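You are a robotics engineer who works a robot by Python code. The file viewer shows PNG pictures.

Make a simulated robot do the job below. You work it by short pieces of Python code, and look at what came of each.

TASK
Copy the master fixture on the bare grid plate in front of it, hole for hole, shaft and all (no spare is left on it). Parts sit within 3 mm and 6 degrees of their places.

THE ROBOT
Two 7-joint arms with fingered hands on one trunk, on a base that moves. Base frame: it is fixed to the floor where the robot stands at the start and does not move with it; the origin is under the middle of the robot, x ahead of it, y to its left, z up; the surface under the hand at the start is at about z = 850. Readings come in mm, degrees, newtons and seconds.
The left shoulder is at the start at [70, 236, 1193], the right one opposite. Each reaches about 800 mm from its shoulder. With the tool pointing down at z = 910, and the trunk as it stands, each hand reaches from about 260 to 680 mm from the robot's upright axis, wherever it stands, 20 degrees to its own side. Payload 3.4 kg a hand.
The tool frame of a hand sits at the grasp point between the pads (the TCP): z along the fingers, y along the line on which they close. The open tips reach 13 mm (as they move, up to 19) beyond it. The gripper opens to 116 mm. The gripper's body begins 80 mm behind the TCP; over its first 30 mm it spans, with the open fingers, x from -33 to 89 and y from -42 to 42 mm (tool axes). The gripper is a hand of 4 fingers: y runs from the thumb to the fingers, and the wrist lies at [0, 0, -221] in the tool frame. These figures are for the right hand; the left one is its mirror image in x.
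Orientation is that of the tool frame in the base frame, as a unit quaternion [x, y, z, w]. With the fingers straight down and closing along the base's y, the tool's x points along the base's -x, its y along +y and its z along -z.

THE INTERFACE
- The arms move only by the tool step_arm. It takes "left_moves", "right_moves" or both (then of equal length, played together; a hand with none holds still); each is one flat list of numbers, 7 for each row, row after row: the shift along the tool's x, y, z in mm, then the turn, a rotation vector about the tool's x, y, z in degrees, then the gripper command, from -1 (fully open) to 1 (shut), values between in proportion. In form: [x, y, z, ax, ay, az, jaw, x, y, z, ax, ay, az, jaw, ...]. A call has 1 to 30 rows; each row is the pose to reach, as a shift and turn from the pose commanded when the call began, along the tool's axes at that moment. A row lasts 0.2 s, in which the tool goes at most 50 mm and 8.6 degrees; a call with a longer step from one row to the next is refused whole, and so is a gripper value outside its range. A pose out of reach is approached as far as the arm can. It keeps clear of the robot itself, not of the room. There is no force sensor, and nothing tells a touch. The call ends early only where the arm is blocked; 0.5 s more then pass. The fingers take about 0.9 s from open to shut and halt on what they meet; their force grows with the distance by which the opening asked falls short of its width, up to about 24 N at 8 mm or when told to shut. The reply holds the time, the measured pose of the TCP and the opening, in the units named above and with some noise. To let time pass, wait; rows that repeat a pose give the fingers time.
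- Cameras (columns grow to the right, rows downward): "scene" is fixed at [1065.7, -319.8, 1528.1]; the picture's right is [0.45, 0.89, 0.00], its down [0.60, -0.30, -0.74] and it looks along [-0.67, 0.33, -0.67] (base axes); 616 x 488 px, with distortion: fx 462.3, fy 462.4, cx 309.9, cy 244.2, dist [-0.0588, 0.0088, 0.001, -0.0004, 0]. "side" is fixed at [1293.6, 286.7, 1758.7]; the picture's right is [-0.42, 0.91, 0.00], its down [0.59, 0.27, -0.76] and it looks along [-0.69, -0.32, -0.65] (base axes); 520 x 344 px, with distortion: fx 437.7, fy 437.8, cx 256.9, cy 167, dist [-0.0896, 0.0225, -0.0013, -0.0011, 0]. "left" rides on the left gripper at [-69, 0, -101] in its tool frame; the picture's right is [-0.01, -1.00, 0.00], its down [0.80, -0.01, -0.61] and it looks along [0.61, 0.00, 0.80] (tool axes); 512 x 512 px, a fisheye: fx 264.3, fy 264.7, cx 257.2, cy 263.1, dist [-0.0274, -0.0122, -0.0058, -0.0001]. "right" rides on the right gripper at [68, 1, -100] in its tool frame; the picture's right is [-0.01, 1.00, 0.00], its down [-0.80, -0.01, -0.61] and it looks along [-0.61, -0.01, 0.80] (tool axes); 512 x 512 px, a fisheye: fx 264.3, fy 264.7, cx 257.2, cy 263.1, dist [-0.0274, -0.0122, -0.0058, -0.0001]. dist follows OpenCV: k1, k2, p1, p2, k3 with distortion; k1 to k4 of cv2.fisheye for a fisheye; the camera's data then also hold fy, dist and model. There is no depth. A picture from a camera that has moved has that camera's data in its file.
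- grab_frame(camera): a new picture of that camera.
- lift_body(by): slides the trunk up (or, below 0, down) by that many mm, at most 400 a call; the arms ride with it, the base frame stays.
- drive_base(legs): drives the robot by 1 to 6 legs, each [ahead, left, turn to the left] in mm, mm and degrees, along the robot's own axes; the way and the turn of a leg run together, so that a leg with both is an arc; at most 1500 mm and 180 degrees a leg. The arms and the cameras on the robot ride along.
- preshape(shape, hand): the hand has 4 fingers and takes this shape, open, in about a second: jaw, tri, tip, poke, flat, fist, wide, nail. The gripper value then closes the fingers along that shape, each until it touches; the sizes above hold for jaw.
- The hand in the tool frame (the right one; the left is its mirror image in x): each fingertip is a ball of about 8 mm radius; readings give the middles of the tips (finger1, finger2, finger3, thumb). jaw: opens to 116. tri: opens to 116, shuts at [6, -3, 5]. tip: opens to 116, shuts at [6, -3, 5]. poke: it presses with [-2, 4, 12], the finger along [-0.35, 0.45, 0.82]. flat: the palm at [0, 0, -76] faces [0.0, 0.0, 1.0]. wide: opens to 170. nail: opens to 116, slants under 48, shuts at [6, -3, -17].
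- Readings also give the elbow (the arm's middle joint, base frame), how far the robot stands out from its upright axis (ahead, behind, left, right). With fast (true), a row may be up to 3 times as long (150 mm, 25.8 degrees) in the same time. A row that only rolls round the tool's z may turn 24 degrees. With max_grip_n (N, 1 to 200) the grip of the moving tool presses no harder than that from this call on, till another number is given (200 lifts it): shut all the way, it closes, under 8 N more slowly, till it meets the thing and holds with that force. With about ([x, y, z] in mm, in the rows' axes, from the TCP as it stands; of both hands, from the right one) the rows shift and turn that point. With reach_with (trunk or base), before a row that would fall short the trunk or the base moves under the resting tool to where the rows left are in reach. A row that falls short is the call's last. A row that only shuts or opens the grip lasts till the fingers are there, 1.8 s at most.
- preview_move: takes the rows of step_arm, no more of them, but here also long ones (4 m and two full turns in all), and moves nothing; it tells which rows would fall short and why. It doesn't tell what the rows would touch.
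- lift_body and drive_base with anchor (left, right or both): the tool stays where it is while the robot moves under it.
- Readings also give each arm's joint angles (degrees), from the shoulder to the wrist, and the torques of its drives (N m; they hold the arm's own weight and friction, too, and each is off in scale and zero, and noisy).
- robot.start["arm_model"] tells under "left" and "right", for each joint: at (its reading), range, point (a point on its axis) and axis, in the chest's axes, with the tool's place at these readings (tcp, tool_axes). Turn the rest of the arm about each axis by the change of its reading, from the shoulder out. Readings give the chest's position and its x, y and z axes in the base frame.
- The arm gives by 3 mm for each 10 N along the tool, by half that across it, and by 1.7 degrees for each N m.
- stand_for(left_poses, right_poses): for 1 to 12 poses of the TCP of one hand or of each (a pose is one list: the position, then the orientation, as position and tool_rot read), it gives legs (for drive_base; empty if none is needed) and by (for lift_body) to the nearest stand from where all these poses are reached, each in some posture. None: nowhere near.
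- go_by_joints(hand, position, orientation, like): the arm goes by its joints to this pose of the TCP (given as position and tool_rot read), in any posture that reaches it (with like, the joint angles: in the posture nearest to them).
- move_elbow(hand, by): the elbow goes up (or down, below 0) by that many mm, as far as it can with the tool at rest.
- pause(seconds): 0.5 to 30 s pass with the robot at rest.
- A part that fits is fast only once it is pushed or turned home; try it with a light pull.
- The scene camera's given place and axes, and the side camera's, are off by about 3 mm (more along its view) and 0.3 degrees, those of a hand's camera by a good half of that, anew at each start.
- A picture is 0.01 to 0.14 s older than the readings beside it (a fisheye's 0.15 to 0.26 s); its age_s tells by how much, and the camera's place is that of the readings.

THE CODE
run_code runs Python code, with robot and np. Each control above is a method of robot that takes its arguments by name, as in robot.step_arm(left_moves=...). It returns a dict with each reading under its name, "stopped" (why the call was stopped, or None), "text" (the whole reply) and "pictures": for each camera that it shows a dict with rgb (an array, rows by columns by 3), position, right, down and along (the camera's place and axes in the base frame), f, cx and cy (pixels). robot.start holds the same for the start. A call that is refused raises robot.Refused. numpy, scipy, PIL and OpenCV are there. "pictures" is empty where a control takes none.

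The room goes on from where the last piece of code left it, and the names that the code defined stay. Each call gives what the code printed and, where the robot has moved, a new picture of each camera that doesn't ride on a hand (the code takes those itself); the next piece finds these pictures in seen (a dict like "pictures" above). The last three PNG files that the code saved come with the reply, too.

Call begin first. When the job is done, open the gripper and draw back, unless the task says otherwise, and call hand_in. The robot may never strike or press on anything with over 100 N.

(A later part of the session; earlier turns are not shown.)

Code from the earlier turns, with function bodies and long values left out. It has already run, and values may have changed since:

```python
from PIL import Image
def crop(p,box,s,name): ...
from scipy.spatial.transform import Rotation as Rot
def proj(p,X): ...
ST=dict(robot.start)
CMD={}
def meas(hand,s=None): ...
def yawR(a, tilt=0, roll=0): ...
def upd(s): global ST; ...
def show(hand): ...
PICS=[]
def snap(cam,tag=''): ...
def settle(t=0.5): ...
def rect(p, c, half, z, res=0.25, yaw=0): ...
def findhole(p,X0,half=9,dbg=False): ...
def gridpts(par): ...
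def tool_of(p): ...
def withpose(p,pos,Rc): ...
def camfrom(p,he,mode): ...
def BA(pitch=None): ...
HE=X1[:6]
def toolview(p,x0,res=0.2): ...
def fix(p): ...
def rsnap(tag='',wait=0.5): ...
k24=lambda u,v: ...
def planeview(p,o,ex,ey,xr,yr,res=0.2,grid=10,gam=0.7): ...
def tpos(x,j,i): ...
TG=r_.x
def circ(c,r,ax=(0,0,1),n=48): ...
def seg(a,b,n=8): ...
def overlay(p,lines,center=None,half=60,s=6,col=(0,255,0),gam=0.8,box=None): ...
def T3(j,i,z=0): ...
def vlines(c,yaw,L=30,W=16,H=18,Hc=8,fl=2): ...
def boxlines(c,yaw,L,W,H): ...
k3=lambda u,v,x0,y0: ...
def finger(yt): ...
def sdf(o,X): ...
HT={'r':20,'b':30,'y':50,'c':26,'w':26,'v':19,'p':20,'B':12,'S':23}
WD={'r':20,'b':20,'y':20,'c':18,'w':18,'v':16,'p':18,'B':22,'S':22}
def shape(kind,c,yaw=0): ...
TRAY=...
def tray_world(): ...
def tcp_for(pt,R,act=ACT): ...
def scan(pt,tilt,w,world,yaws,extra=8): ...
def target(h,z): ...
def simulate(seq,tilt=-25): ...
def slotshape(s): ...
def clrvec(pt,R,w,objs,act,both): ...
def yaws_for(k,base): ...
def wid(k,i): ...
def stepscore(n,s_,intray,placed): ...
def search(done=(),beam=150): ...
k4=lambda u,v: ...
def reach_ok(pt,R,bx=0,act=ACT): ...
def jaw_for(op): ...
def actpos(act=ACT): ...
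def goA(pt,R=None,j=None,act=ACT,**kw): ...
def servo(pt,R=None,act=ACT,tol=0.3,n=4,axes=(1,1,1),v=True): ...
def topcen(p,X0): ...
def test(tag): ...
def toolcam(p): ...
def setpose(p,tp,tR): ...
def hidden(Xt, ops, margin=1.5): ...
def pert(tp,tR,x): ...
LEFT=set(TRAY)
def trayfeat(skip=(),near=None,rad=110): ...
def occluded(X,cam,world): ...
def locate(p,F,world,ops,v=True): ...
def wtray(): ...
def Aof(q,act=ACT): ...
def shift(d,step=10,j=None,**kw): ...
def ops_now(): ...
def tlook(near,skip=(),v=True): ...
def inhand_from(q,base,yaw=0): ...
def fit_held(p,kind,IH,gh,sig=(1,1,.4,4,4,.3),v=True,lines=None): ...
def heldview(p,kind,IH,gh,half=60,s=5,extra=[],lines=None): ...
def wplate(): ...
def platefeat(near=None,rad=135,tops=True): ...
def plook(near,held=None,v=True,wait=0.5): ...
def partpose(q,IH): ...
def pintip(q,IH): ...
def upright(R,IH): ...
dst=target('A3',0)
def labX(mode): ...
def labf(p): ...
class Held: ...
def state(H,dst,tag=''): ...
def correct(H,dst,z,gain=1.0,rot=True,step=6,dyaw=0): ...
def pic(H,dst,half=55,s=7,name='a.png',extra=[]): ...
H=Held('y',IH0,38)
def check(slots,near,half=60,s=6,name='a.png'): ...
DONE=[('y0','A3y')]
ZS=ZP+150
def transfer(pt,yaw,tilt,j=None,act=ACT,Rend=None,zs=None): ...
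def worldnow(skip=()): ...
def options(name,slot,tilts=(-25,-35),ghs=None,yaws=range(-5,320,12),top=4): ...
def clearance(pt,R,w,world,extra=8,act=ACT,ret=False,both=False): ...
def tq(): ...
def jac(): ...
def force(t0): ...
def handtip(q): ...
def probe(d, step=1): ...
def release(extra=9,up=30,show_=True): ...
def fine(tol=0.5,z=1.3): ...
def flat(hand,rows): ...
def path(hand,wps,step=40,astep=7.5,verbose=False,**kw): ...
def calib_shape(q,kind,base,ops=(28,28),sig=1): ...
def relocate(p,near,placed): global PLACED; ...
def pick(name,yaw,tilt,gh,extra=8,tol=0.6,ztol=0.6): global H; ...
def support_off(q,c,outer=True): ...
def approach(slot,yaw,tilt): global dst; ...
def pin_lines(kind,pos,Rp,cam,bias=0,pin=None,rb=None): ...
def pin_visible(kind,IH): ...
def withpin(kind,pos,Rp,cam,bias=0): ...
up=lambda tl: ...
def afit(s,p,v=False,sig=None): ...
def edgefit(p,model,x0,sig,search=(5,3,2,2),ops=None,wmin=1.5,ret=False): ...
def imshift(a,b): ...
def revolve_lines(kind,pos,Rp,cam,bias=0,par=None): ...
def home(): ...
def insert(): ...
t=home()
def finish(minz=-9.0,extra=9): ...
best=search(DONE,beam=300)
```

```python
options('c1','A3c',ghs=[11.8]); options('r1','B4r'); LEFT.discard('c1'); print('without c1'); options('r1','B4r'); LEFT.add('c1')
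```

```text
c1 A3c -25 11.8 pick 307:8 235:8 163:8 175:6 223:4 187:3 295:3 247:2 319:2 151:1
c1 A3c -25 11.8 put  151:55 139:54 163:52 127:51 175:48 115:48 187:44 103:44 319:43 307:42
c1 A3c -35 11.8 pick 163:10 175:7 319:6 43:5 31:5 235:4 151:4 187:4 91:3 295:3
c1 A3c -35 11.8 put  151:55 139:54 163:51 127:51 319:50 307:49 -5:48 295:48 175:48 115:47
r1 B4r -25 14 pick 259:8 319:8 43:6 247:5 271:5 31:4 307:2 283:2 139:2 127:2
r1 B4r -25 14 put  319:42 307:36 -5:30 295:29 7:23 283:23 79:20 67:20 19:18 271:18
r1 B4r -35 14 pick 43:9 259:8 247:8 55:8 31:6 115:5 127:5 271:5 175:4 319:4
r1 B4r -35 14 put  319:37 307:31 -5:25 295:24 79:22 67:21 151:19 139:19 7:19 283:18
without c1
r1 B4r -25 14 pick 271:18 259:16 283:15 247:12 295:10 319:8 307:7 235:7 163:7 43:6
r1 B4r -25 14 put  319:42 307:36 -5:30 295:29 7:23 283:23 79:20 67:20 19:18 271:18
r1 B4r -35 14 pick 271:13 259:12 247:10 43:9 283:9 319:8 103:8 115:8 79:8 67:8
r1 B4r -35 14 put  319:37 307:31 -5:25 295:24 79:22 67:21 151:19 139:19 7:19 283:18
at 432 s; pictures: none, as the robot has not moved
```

```python
def refit_pin():
    ref=[p for p in PICS if p['tag']=='held'][-1]
    H.lines=withpin; H.anchor=None; H.fit(ref,v=True); print(H.g(),np.degrees((H.IH0[1].inv()*H.IH[1]).as_rotvec())); H.rs=0.5
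pick('c1',166,-27,11.8,ztol=0.7); refit_pin()
approach('A3c',135,-27)
```

```text
clearance (np.float64(9.2), 'c0')
  locate 12 [ 1.47  0.18  0.01  0.03 -0.01  0.04 -0.06  0.4 ] (179, 0.29)
  above [ 0.65  0.51 19.65]
c {'rb': 8.37, 'rs': 8.97, 'ch': 12.67, 'zt': 25.18, 'rt': 1.47, 'rs2': 8.4} [-0.05  0.09] (67, 0.22)
  at [-0.43  1.04  1.4 ]
  at [ 0.15 -0.39  0.19]
c {'rb': 8.32, 'rs': 9.08, 'ch': 12.73, 'zt': 25.28, 'rt': 1.41, 'rs2': 8.49} [-0.07  0.04] (67, 0.18)
  gripped [ 0.24 -0.37 -0.11] [19.1, 14.5, 4.0] [19.1, -13.9, 3.8]
  held [-0.    0.01 -0.    0.07  0.23 -0.07] (49, 0.14)
  in hand [ 0.01 -0.33 -0.  ] free dz -0.18448586824362637 tilt [0.6  0.36 0.  ]
  held [-0.   -0.   -0.   -0.08 -0.11 -0.07] (63, 0.19)
[-0.   -0.34 -0.  ] [0.53 0.45 0.  ]
clearance (np.float64(53.3), 'B4b')
 tip [ 0.84 -0.83 18.14] tilt [0.36 0.3 ] free dz 0.00 hand z 39.84 cmd [ 0.19 -0.15 38.69]
  support off [0.21 0.17 0.24] (52, 0.18)
 tip [ 0.35 -1.    6.77] tilt [-0.09 -0.48] free dz 0.00 hand z 28.46 cmd [-0.78  0.56 27.55]
 tip [-0.34  0.16  3.59] tilt [-0.03 -0.52] free dz 0.00 hand z 25.28 cmd [-1.06  1.36 24.28]
at 452 s; pictures: scene, side, c.png, a.png
```

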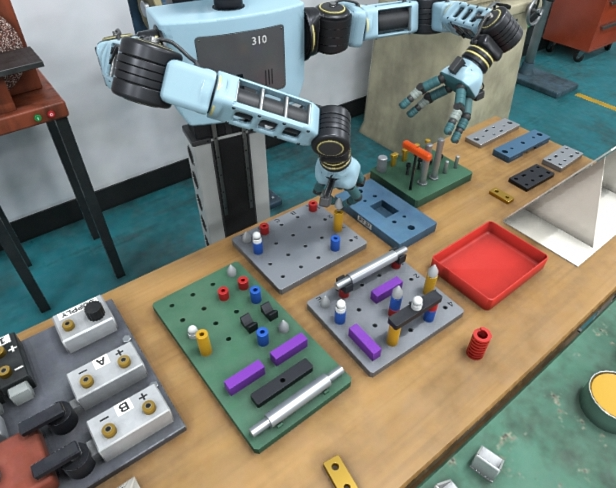

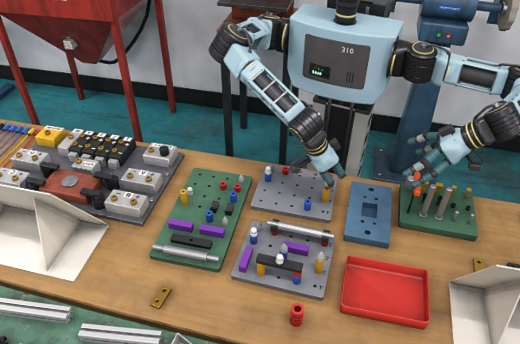

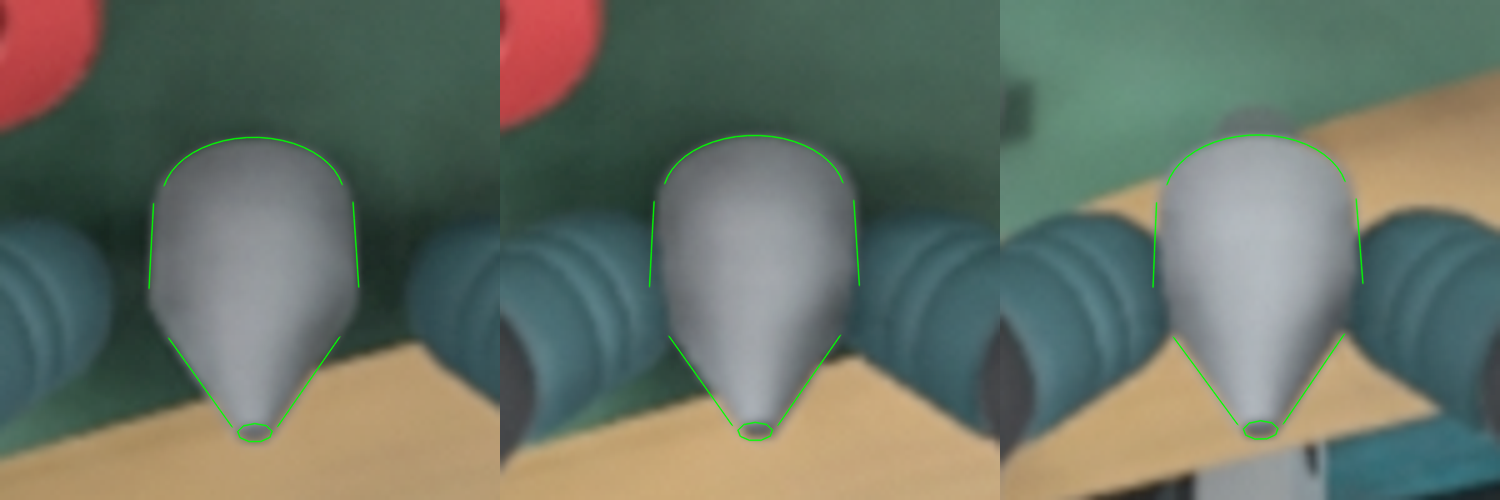

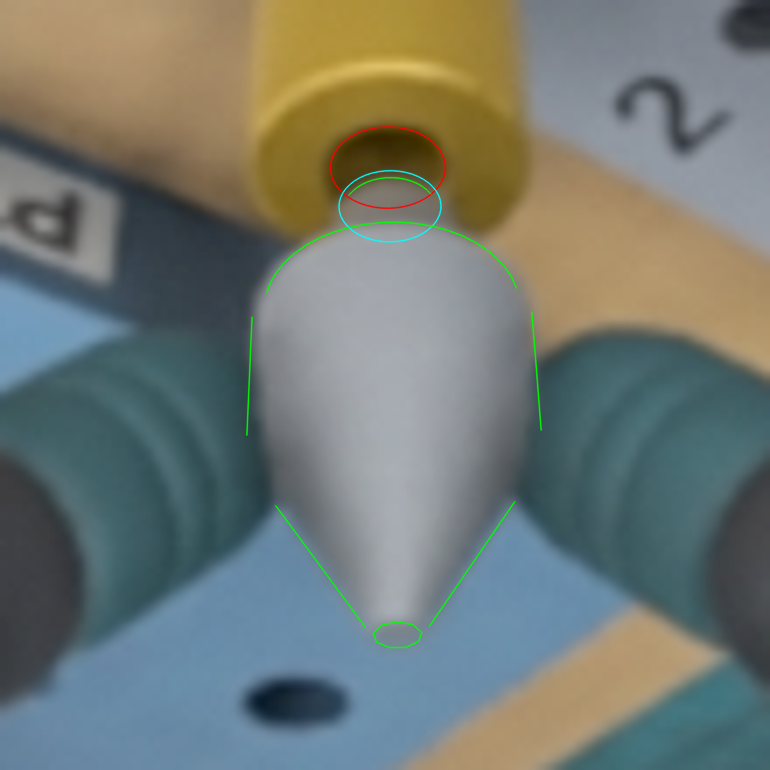

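```python
finish()
```

```text
tip [0.19 0.25 0.79] tilt [ 0.11 -0.38] free dz 0.00 hand z 22.48 cmd [-0.82  1.25 21.99]
  depth [ 0.22  0.23 -1.66] force [ 0.11 -0.01 -0.08] shift in hand px [0. 0.]
  depth [ 0.25 -0.45 -3.46] force [-0.03  0.13  0.08] shift in hand px [0. 0.]
  depth [ 0.74  0.14 -7.72] force [-0.12  0.21 -0.34] shift in hand px [ 0.   -0.25]
  depth [ -0.29   0.29 -10.02] force [0.07 0.09 0.1 ] shift in hand px [ 0.   -0.25]
  depth [ -0.22   0.06 -10.24] force [-0.25 -0.11  2.48] shift in hand px [0.  0.5]
  depth [ -0.36   0.36 -10.7 ] force [-0.01 -0.36  4.01] shift in hand px [0.   0.75]
  locate 9 [ 0.09 -1.07  1.31 -0.01  0.02 -0.01  0.   -0.03] (119, 0.13)
  held [-0.16 -0.06  0.29 -0.16  0.04  0.01] (67, 0.3)
seat [-0.16 -0.1   0.29]
at 463 s; pictures: scene, side, a.png, b.png
```

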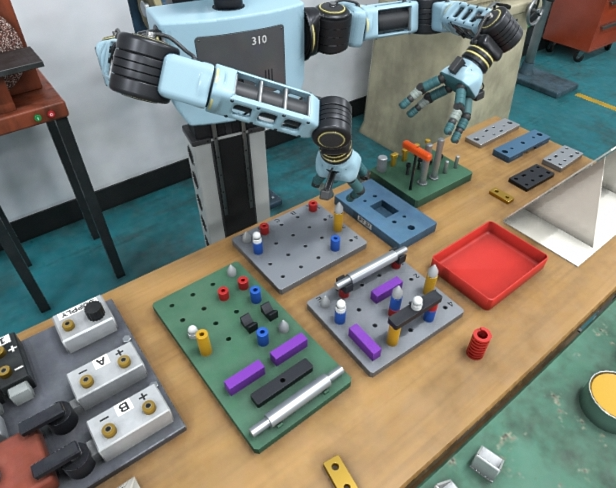

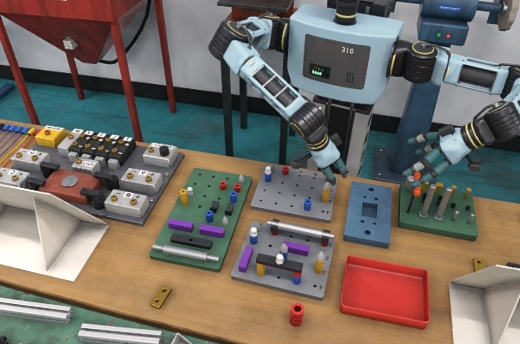

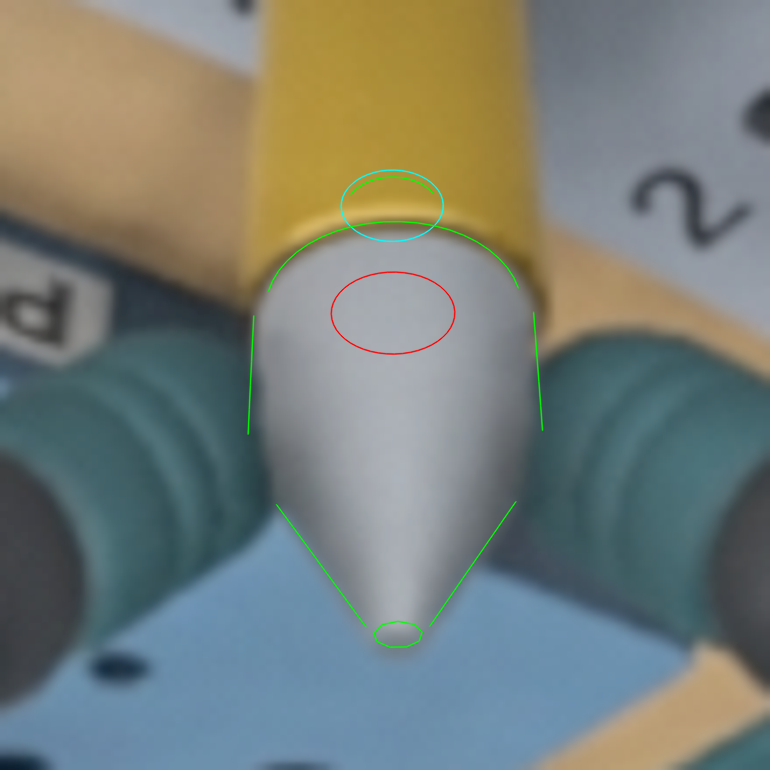

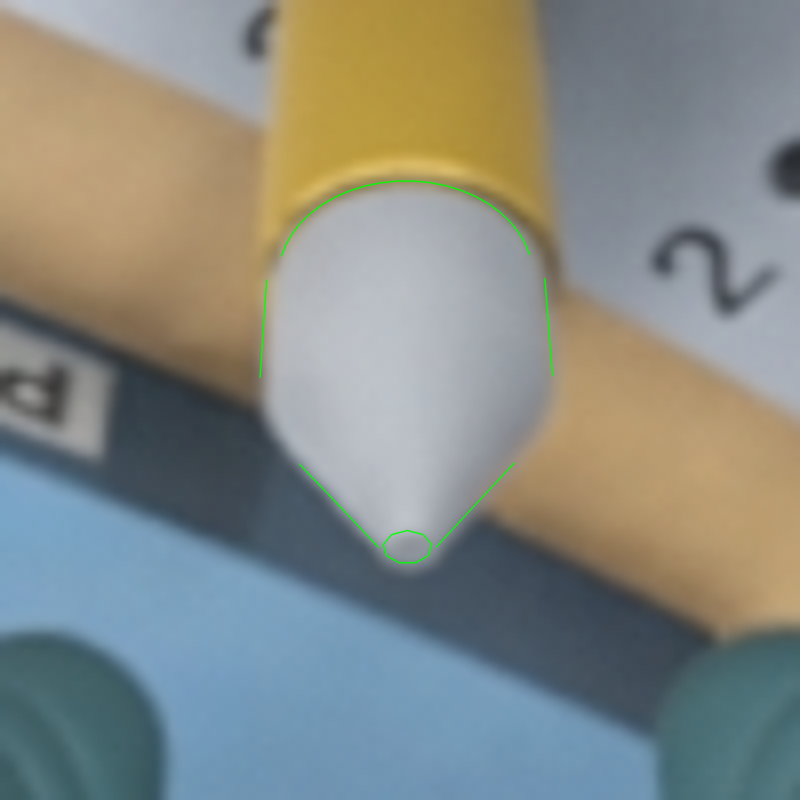

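```python
options('r1','B4r',tilts=(-25,))
for y in (66,78,150,200): print(y,clearance(target('B4',44),yawR(y,-25),20,worldnow(['B4b'])))
pick('r1',268,-25,13)
approach('B4r',72,-25)
```

```text
r1 B4r -25 14 pick 271:18 259:16 283:15 247:12 295:10 319:8 307:7 235:7 163:7 43:6
r1 B4r -25 14 put  307:28 319:26 -5:25 295:24 7:17 283:16 67:16 151:12 79:12 139:12
66 (np.float64(16.4), 'A3c')
78 (np.float64(11.9), 'A3c')
150 (np.float64(11.8), 'A3c')
200 (np.float64(8.4), 'A3c')
clearance (np.float64(16.8), 'c0')
  locate 14 [-0.69  0.06  1.24  0.01 -0.01  0.06 -0.21  0.3 ] (269, 0.26)
  above [ 0.34  0.39 13.31]
  at [0.98 1.06 1.01]
  at [0.38 0.04 0.48]
  gripped [0.01 0.09 0.67] [18.8, 16.7, 4.5] [18.7, -13.3, 4.2]
  held [ 0.01 -0.07 -0.01  0.16 -0.02 -0.06] (65, 0.25)
  in hand [ 0.85  0.05 -0.  ] free dz -0.903826997839547 tilt [-0.86 -0.28  0.  ]
clearance (np.float64(13.3), 'A3c')
 tip [-2.82 -1.49 18.44] tilt [ 0.22 -0.88] free dz 0.00 hand z 42.13 cmd [ 0.79 -0.27 40.68]
  support off [ 0.15 -0.07  0.15] (52, 0.23)
 tip [ 1.17 -0.4   7.17] tilt [-0.33 -0.09] free dz 0.00 hand z 30.86 cmd [ 3.52  1.59 29.25]
 tip [-0.29  0.31  3.35] tilt [0.06 0.37] free dz 0.00 hand z 27.04 cmd [ 2.58  1.91 25.58]
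at 491 s; pictures: scene, side, c.png, a.png
```

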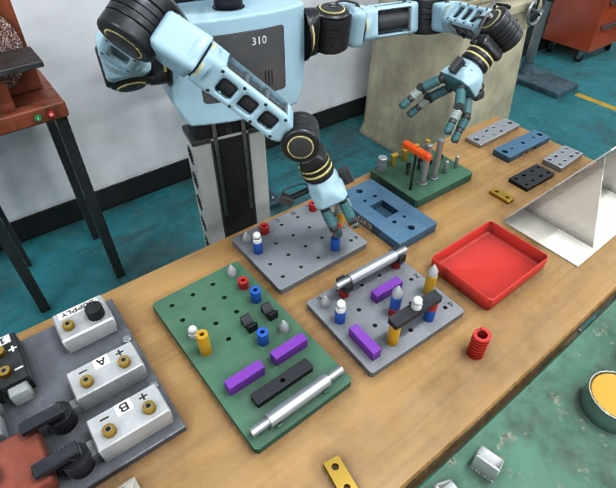

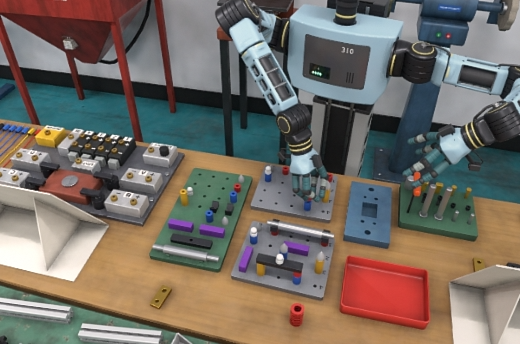

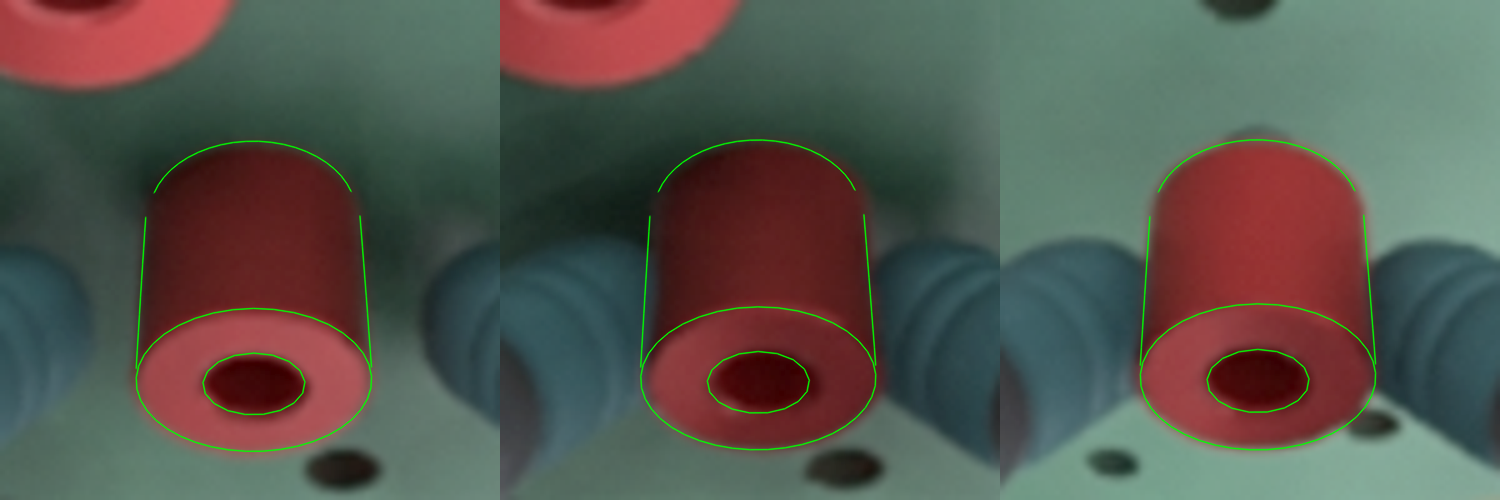

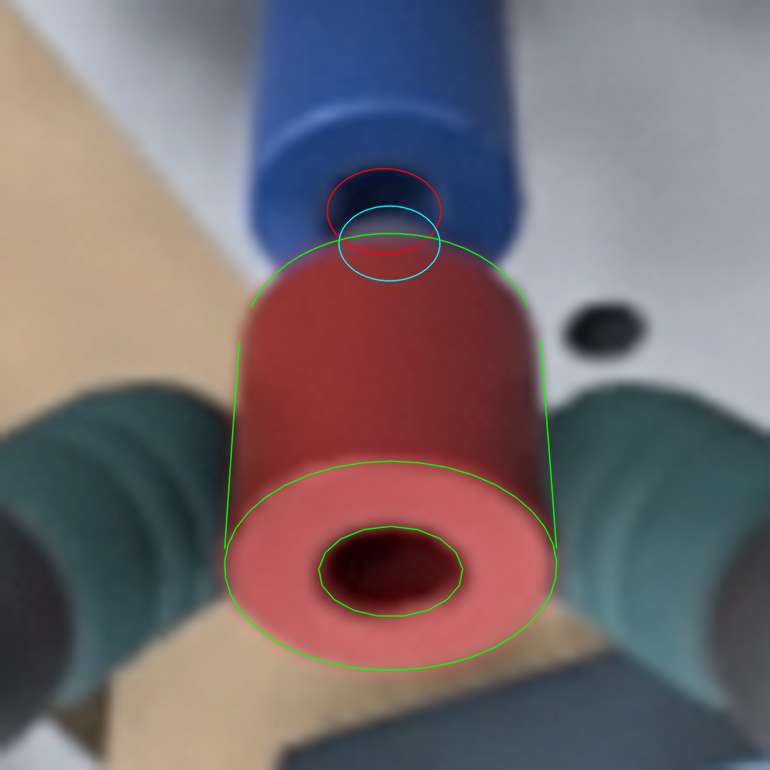

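```python
finish(); show('right'); print(ST['right_elbow'],ST['chest position'])
```

```text
tip [0.55 0.14 0.72] tilt [0.12 0.69] free dz 0.00 hand z 24.40 cmd [ 2.79  1.69 23.52]
 tip [-0.31 -0.14  1.12] tilt [0.5  0.32] free dz 0.00 hand z 24.81 cmd [ 2.46  1.61 24.1 ]
  depth [-0.46 -0.3  -2.07] force [ 0.25  0.34 -0.88] shift in hand px [1.   0.25]
  depth [ 0.47 -0.14 -3.14] force [ 0.13  0.22 -0.65] shift in hand px [0.75 0.25]
  depth [ 0.12 -0.38 -7.49] force [ 0.21  0.17 -0.4 ] shift in hand px [0.75 0.25]
  depth [-0.7  -0.65 -8.87] force [-0.42 -0.18  1.5 ] shift in hand px [0.75 0.  ]
  depth [-0.51 -0.3  -9.81] force [-0.11 -0.02  3.25] shift in hand px [0.25 1.  ]
  depth [ -0.29  -0.32 -10.52] force [-1.21 -0.11  5.97] shift in hand px [0.25 2.25]
  locate 11 [-0.92 -0.38  0.84 -0.    0.   -0.01  0.    0.02] (107, 0.16)
  held [ 0.15  0.24 -0.15  0.15  0.16  0.03] (97, 0.24)
seat [ 0.12  0.27 -0.15]
right pos [453.3  71.1 947.8] err [-0.72 -1.02 -0.55] rot err [ 0.22 -0.11 -0.05] open 29.4 q [126.5, 2.3, -135.5, 99.5, -46.0, 26.1, 81.1]
[303.5, -229.3, 1333.8] [2.0, 0.9, 1188.0]
at 507 s; pictures: scene, side, a.png, b.png
```

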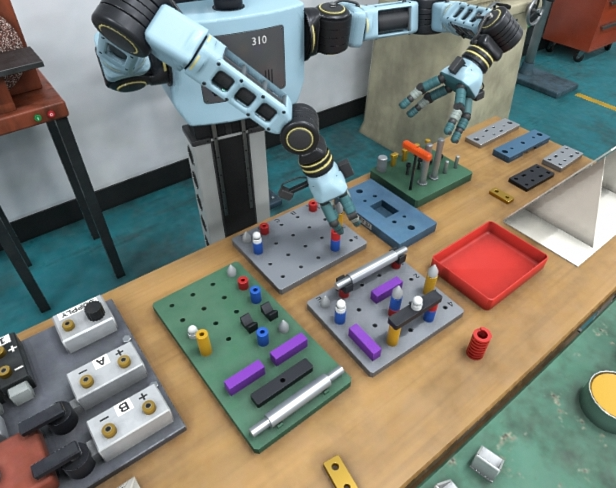

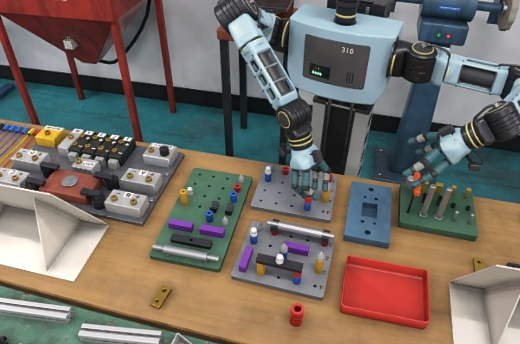

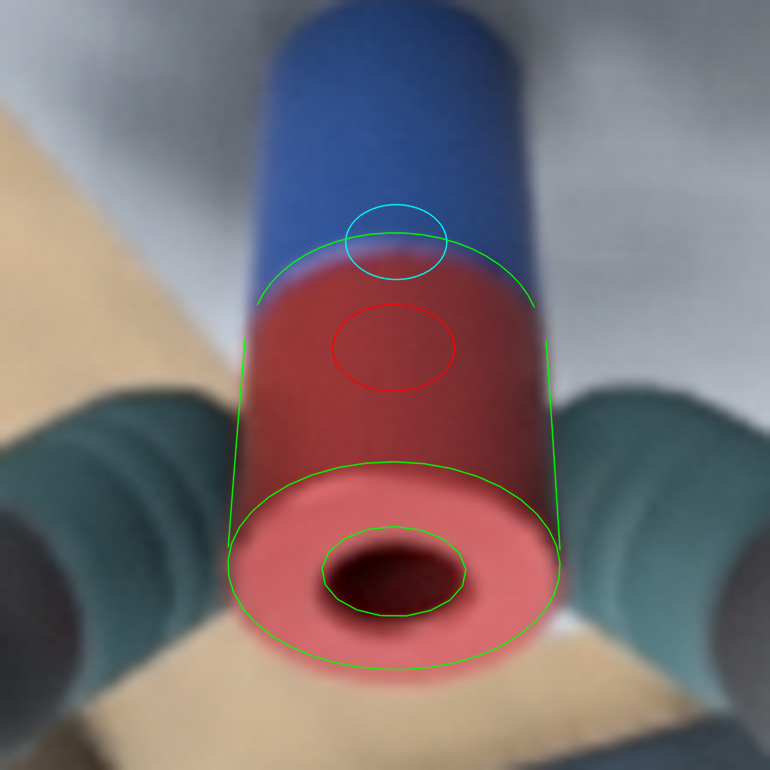

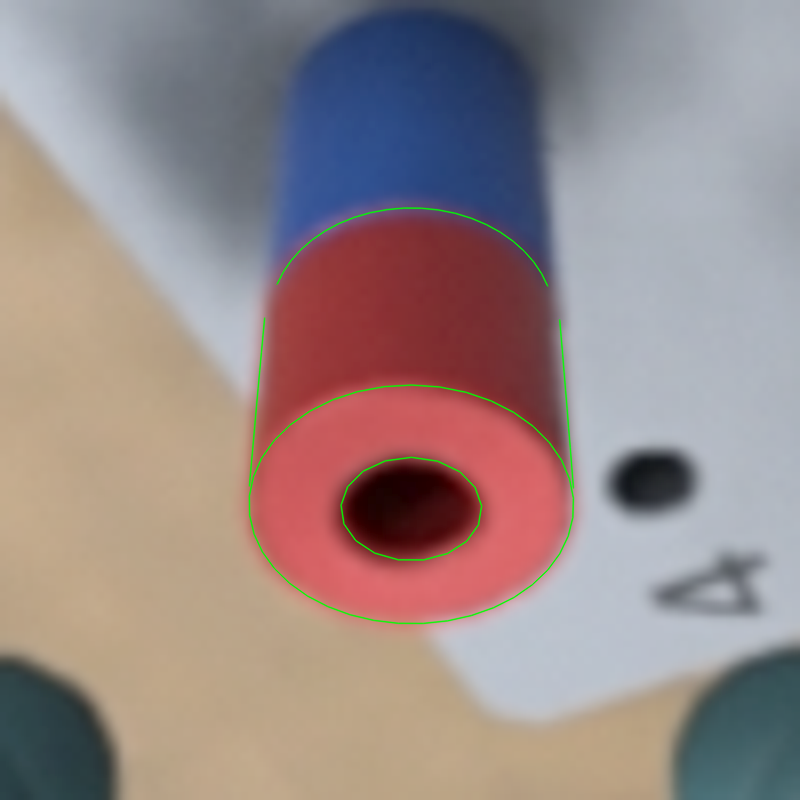

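```python
A0=np.array([0,0,5.])
transfer(np.array([480,-150,ZS-12]),101.7,0,jaw_for(60),act=A0); show('right'); print(ST['right_elbow'])
s=upd(robot.move_elbow(hand='right',by=-70)); show('right'); print(ST['right_elbow'])
q=tlook(T3(2,1)); print(q['tool'][0]-CMD['right'][0])
print(ST['robot x, y, heading'],ST['chest position'])
s=upd(robot.drive_base(legs=[[80,0,0]])); print(s['text'])
```

```text
right pos [ 479.2 -149.3 1006.9] err [-0.8  0.7 -0.6] rot err [-0.07 -0.09  0.07] open 60.0 q [124.7, 33.2, -126.5, 99.4, -63.2, 71.5, 40.8]
[277.5, -363.3, 1313.0]
right pos [ 478.9 -149.4 1006.8] err [-1.1  0.6 -0.7] rot err [-0.07 -0.09 -0.09] open 60.0 q [104.1, 40.4, -100.4, 99.5, -79.8, 87.0, 46.1]
[289.7, -391.8, 1239.0]
  locate 16 [ 0.77 -0.38  1.09 -0.   -0.02  0.07 -0.26  0.37] (310, 0.17)
[-0.33  0.32  0.49]
[4.1, 5.3, -0.1] [3.0, 1.0, 1190.0]
time: 513.6
left_position: [478.5, 297.1, 1087.4]
left_tool_rot: [0.68, -0.625, 0.284, 0.258]
left_opening: 115.9
left_shape: jaw
left_fingertips: [[-18.7, 65.7, 4.9], [19.0, 65.8, 5.3], [19.3, -66.1, 5.1], [-18.9, -65.2, 5.4]]
left_joint angles: [81.7, 92.4, -72.1, 108.7, -44.9, 81.3, 21.6]
left_joint torques: [7.28, 0.83, 4.07, -0.24, 0.84, -0.07, 0.0]
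left_elbow: [165.6, 510.4, 1196.4]
right_position: [560.1, -148.6, 1007.4]
right_tool_rot: [0.775, -0.632, 0.001, 0.0]
right_opening: 60.0
right_shape: jaw
right_fingertips: [[19.0, 37.2, 5.1], [-19.8, 38.1, 4.4], [-19.2, -38.0, 4.2], [18.1, -38.6, 4.5]]
right_joint angles: [104.1, 40.4, -100.5, 99.4, -79.8, 86.9, 46.0]
right_joint torques: [16.95, -1.44, 7.37, -0.67, 0.1, 0.09, -0.09]
right_elbow: [371.5, -391.2, 1241.1]
trunk travel left (down, up): [-696.0, 244.0]
robot x, y, heading: [81.7, 5.5, 0.1]
stands out: [550.0, 263.0, 569.0, 459.0]
chest position: [82.4, 0.1, 1188.9]
chest axes: [[1.0, 0.0, -0.0021], [0.0, 1.0, -0.0009], [0.0021, 0.0009, 1.0]]
at 514 s; pictures: scene, side
```

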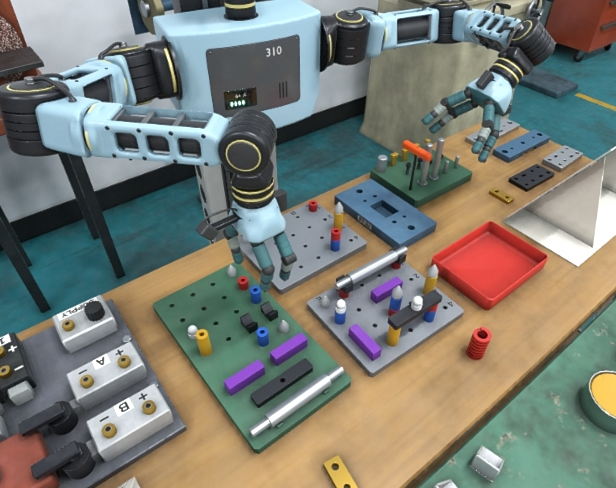

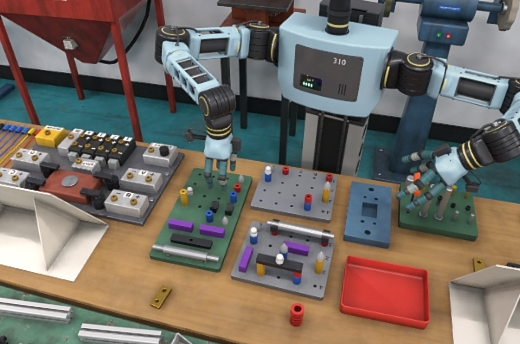

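```python
BX=80
def rebase():
    for hd in('left','right'): CMD[hd]=meas(hd)
rebase()
q=tlook(T3(2,1)); print(q['tool'][0]-CMD['right'][0]); CMD['right']=(q['tool'][0],CMD['right'][1])
BV=[]
for pos,yw in [(T3(5,1.5,130),101.7),(T3(5.3,1.5,120),191.7),(T3(5,2,120),281.7)]:
    transfer(pos,yw,0,act=A0); q=tlook(T3(3,1.5)); BV.append(q); print(q['tool'][0]-CMD['right'][0])
DIM={'p':[18,66,20],'B':[22,110,12]}
def box_edges(kind,pos,Rp,cam,bias=0,dim=None,vertical=False):
    W_,L_,H_=dim or DIM[kind]; M=Rp.as_matrix(); cl=(cam-pos)@M; w,l=W_/2+bias,L_/2+bias; out=[]; m=2.5
    for sg in(1,-1):
        out.append(seg([sg*w,-l+m,H_],[sg*w,l-m,H_],int(L_/2.5))); out.append(seg([-w+m,sg*l,H_],[w-m,sg*l,H_],9))
        if sg*cl[0]>w+8: out.append(seg([sg*w,-l+m,0],[sg*w,l-m,0],int(L_/2.5)))
        if sg*cl[1]>l+8:
            out.append(seg([-w+m,sg*l,0],[w-m,sg*l,0],9))
            if abs(cl[0])<w: out+=[seg([s2*w,sg*l,1.5],[s2*w,sg*l,H_-1.5],6) for s2 in(1,-1)]
    if kind=='B': out.append(circ([0,0,H_],4.2-bias,n=20))
    return [pos+L@M.T for L in out]
RT=Rot.from_euler('z',TG[2],degrees=True)
for n in('p0','p1','B0'):
    for q in BV:
        ih=inhand_from(q,T3(*TRAY[n]),TG[2]); k=n[0]
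        x,info=edgefit(q,lambda x:box_edges(k,ih[0]+ih[1].apply([x[3],x[4],0]),ih[1]*Rot.from_euler('z',x[5],degrees=True),HE[:3],dim=list(x[:3])),DIM[k]+[0,0,0],[1,1,1.5,.5,.5,.5],ops=(60,60))
        print(n,x,info)
Image.fromarray(np.hstack([overlay(q,sum([box_edges(n[0],T3(*TRAY[n]),RT,q['position']) for n in('p0','p1','B0')],[]),box=(90,0,430,300),s=2) for q in BV])).save('a.png')
```

```text
locate 16 [ 0.15 -1.17  0.7   0.02 -0.01  0.11 -0.18  0.32] (326, 0.19)
[ 0.05 -1.17  0.8 ]
  locate 12 [-0.26  0.53  1.45  0.01 -0.03  0.08  0.01  0.14] (202, 0.18)
[-0.37 -0.02 -0.25]
  locate 12 [-0.28 -0.19  1.26  0.02 -0.01  0.07  0.11  0.01] (212, 0.18)
[-0.52  0.09 -1.14]
  locate 12 [-0.14 -1.3   1.15  0.02 -0.02  0.07 -0.16  0.21] (202, 0.18)
[-0.41 -0.21 -0.35]
p0 [17.42 65.74 21.16  1.93  0.2  -0.4 ] (91, 0.12)
p0 [17.96 66.2  20.41  1.31  0.04  0.11] (90, 0.21)
p0 [17.45 65.98 20.07  1.84 -0.02 -0.14] (70, 0.07)
p1 [17.67 65.74 20.01  1.72  0.09 -0.12] (70, 0.1)
p1 [18.21 65.87 20.29  1.19 -0.26 -0.11] (89, 0.17)
p1 [17.56 66.   21.61  1.84 -0.45  0.2 ] (91, 0.11)
B0 [ 21.44 110.05   8.42   0.86   0.98  -0.32] (164, 0.59)
B0 [ 23.27 111.52   9.4   -0.57  -0.14   0.05] (170, 0.3)
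B0 [ 21.93 110.47  12.5    0.29  -0.07  -0.07] (135, 0.15)
at 524 s; pictures: scene, side
```

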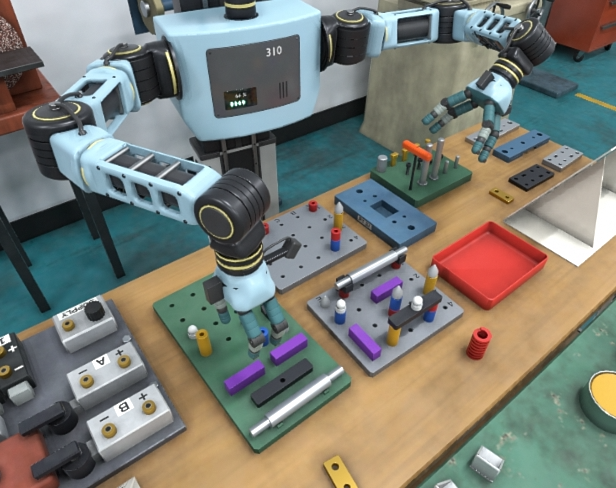

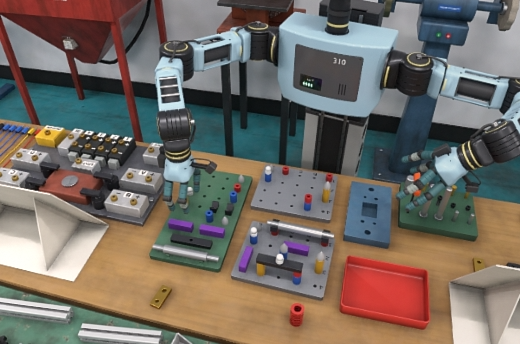

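```python
TRAY['p0']=(5.045,.5); TRAY['p1']=(5.045,2.5); TRAY['B0']=(6.015,1.5); DIM['p']=[17.7,65.9,20]
def clr4(pt,R,w,W,extra=7): return clearance(pt,R,w,W,extra,act=A0,both=True)
def down4(name,yaw,gh,extra=7,tol=0.6,R=None,off=(0,0,0)):
    k=name[0]; src=T3(*TRAY[name]); a=src+[0,0,gh]+np.array(off); R=R or yawR(yaw,0)
    print('clearance',clr4(a,R,WD[k],worldnow([name]),extra))
    transfer(a+[0,0,HT[k]+22-gh],yaw,0,jaw_for(WD[k]+extra),act=A0,Rend=R)
    near=T3(3.5,1.5)
    def look():
        q=locate(rsnap('tray'),trayfeat([name],src,160),wtray(),ops_now(),False); return q
    q=look(); shift(a+[0,0,HT[k]+9-gh]-Aof(q,A0),8); q=look(); e=Aof(q,A0)-a; print('  above',e,ST['right_fingertips'])
    shift(-e*[.7,.7,1]+[0,0,1.2],5)
    for i in range(3):
        q=look(); e=Aof(q,A0)-a; print('  at',e)
        if np.abs(e).max()<tol: break
        shift(-e*.75)
    if k in DIM:
        ih=inhand_from(q,src,TG[2]); ih2=fit_held(q,k,ih,gh,sig=(1,1,.06,.3,.3,.3,1),lines=box_edges); print('  part in tool',ih2[0])
        Image.fromarray(overlay(toolcam(q),box_edges(k,*ih2,HE[:3]),box=(130,90,390,330),s=4)).save('a.png')
    return q
q0=down4('p1',101.7,13)
```

```text
clearance (np.float64(1.8), 'B0')
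  above [ 1.07  0.19 15.85] [[18.5, 21.0, 5.2], [-19.3, 20.5, 3.2], [-18.9, -19.1, 4.0], [18.2, -20.9, 3.5]]
  at [0.27 0.2  1.35]
  at [0.37 0.3  0.66]
  at [ 0.28 -0.49 -0.06]
  held [-0.12  0.8   0.01  0.22  0.01  0.16 -0.13] (90, 0.34)
  part in tool [-1.34  0.27 17.94]
at 536 s; pictures: scene, side, a.png
```

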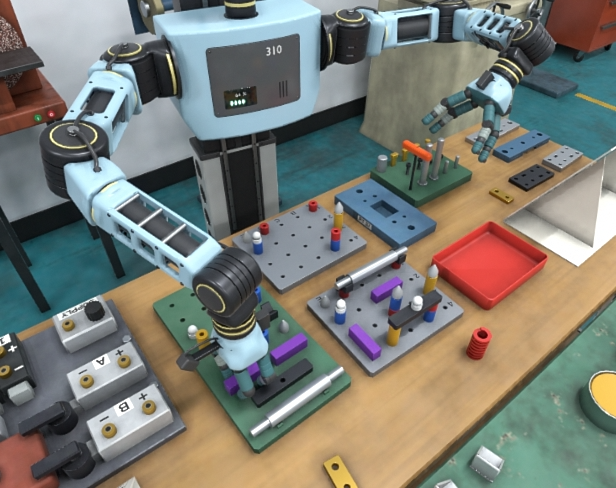

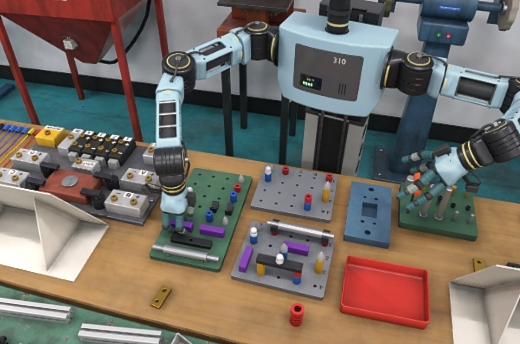

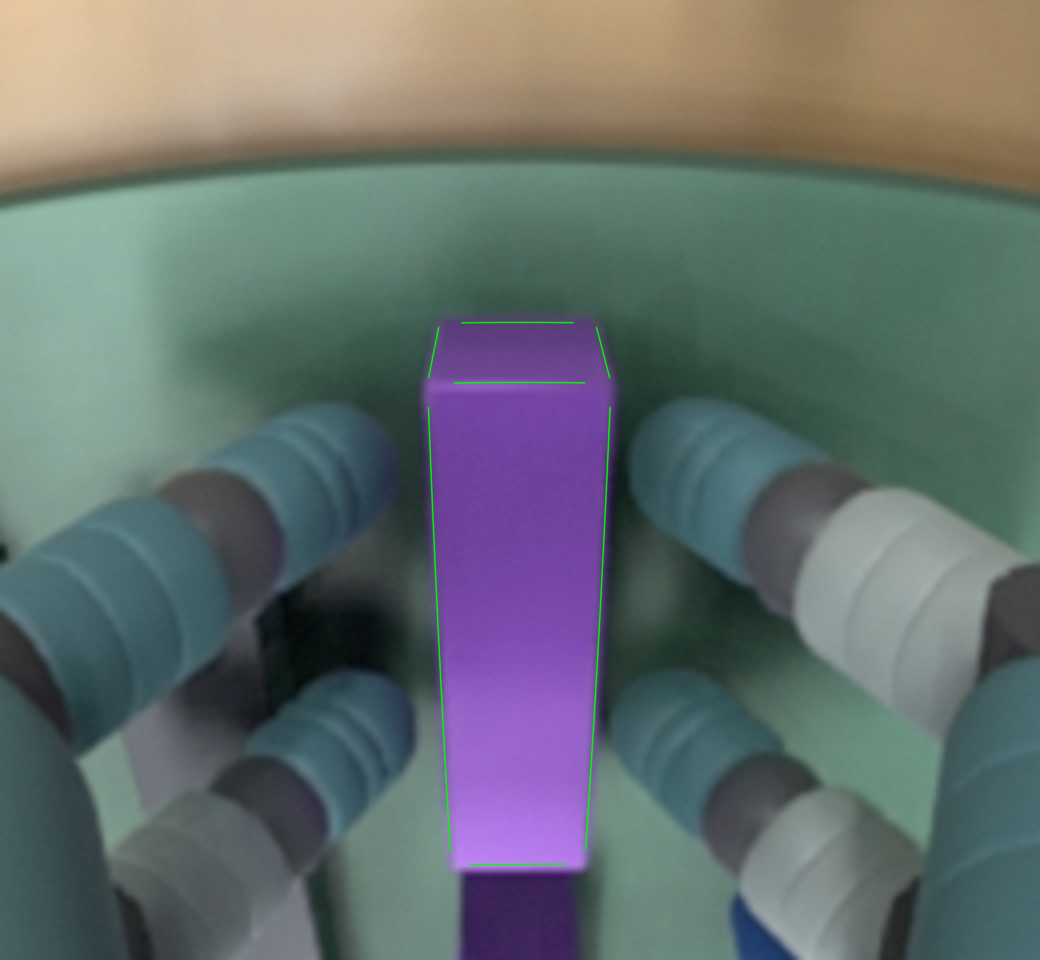

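```python
def lift4(name,gh,q0,squeeze=9,**kw):
    global H
    k=name[0]; src=T3(*TRAY[name])
    path('right',[(None,None,jaw_for(WD[k]-squeeze))]*2,**kw)
    qg=locate(rsnap('tray'),trayfeat([name],src,160),wtray(),ops_now(),False); print('  gripped',Aof(qg,A0)-src,ST['right_fingertips'])
    H=Held(k,inhand_from(qg,src,TG[2]),gh,lines=box_edges,sig=(1.5,1.5,.06,1,1.5,.3,1.5)); H.name=name; H.qg=qg; H.rs=0.3
    t0=tq(); shift([0,0,4],2); print('  force',force(t0)); shift([0,0,8],3); shift([0,0,28],12); LEFT.discard(name)
    p=rsnap('held'); H.fit(p,v=True); print('  in hand',H.g(),'free dz',H.dz,'turn',np.degrees((H.IH0[1].inv()*H.IH[1]).as_rotvec()),ST['right_fingertips'])
    Image.fromarray(np.hstack([overlay(toolcam(qg),box_edges(k,*H.IH0,HE[:3]),box=(170,70,350,350),s=3.5),overlay(toolcam(p),box_edges(k,*H.IH,HE[:3]),box=(170,70,350,350),s=3.5)])).save('c.png')
lift4('p1',13,q0)
transfer(np.array([500,-40,1030.]),190,0,act=A0,zs=1042)
settle(); LV=snap('left'); uv=proj(LV,[500,-40,1020])[0]; print(uv); crop(LV,(int(uv[0])-60,int(uv[1])-45,int(uv[0])+60,int(uv[1])+45),8,'a.png')
```

```text
gripped [ 0.24 -0.42 12.93] [[18.9, 14.6, 3.8], [-19.3, 13.9, 4.2], [-19.2, -14.5, 4.1], [17.8, -14.3, 3.6]]
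  force [-0.78 -0.13 -2.24]
  held [ 0.02 -0.05  0.    0.33 -0.12  0.28 -0.1 ] (57, 0.29)
  in hand [ 0.03  2.73 -0.02] free dz 1.033471358928175 turn [-0.11  0.38  0.37] [[18.9, 14.6, 3.8], [-19.3, 13.9, 4.2], [-19.2, -14.5, 4.1], [17.8, -14.3, 3.6]]
[251.38 246.56]
at 546 s; pictures: scene, side, c.png, a.png
```

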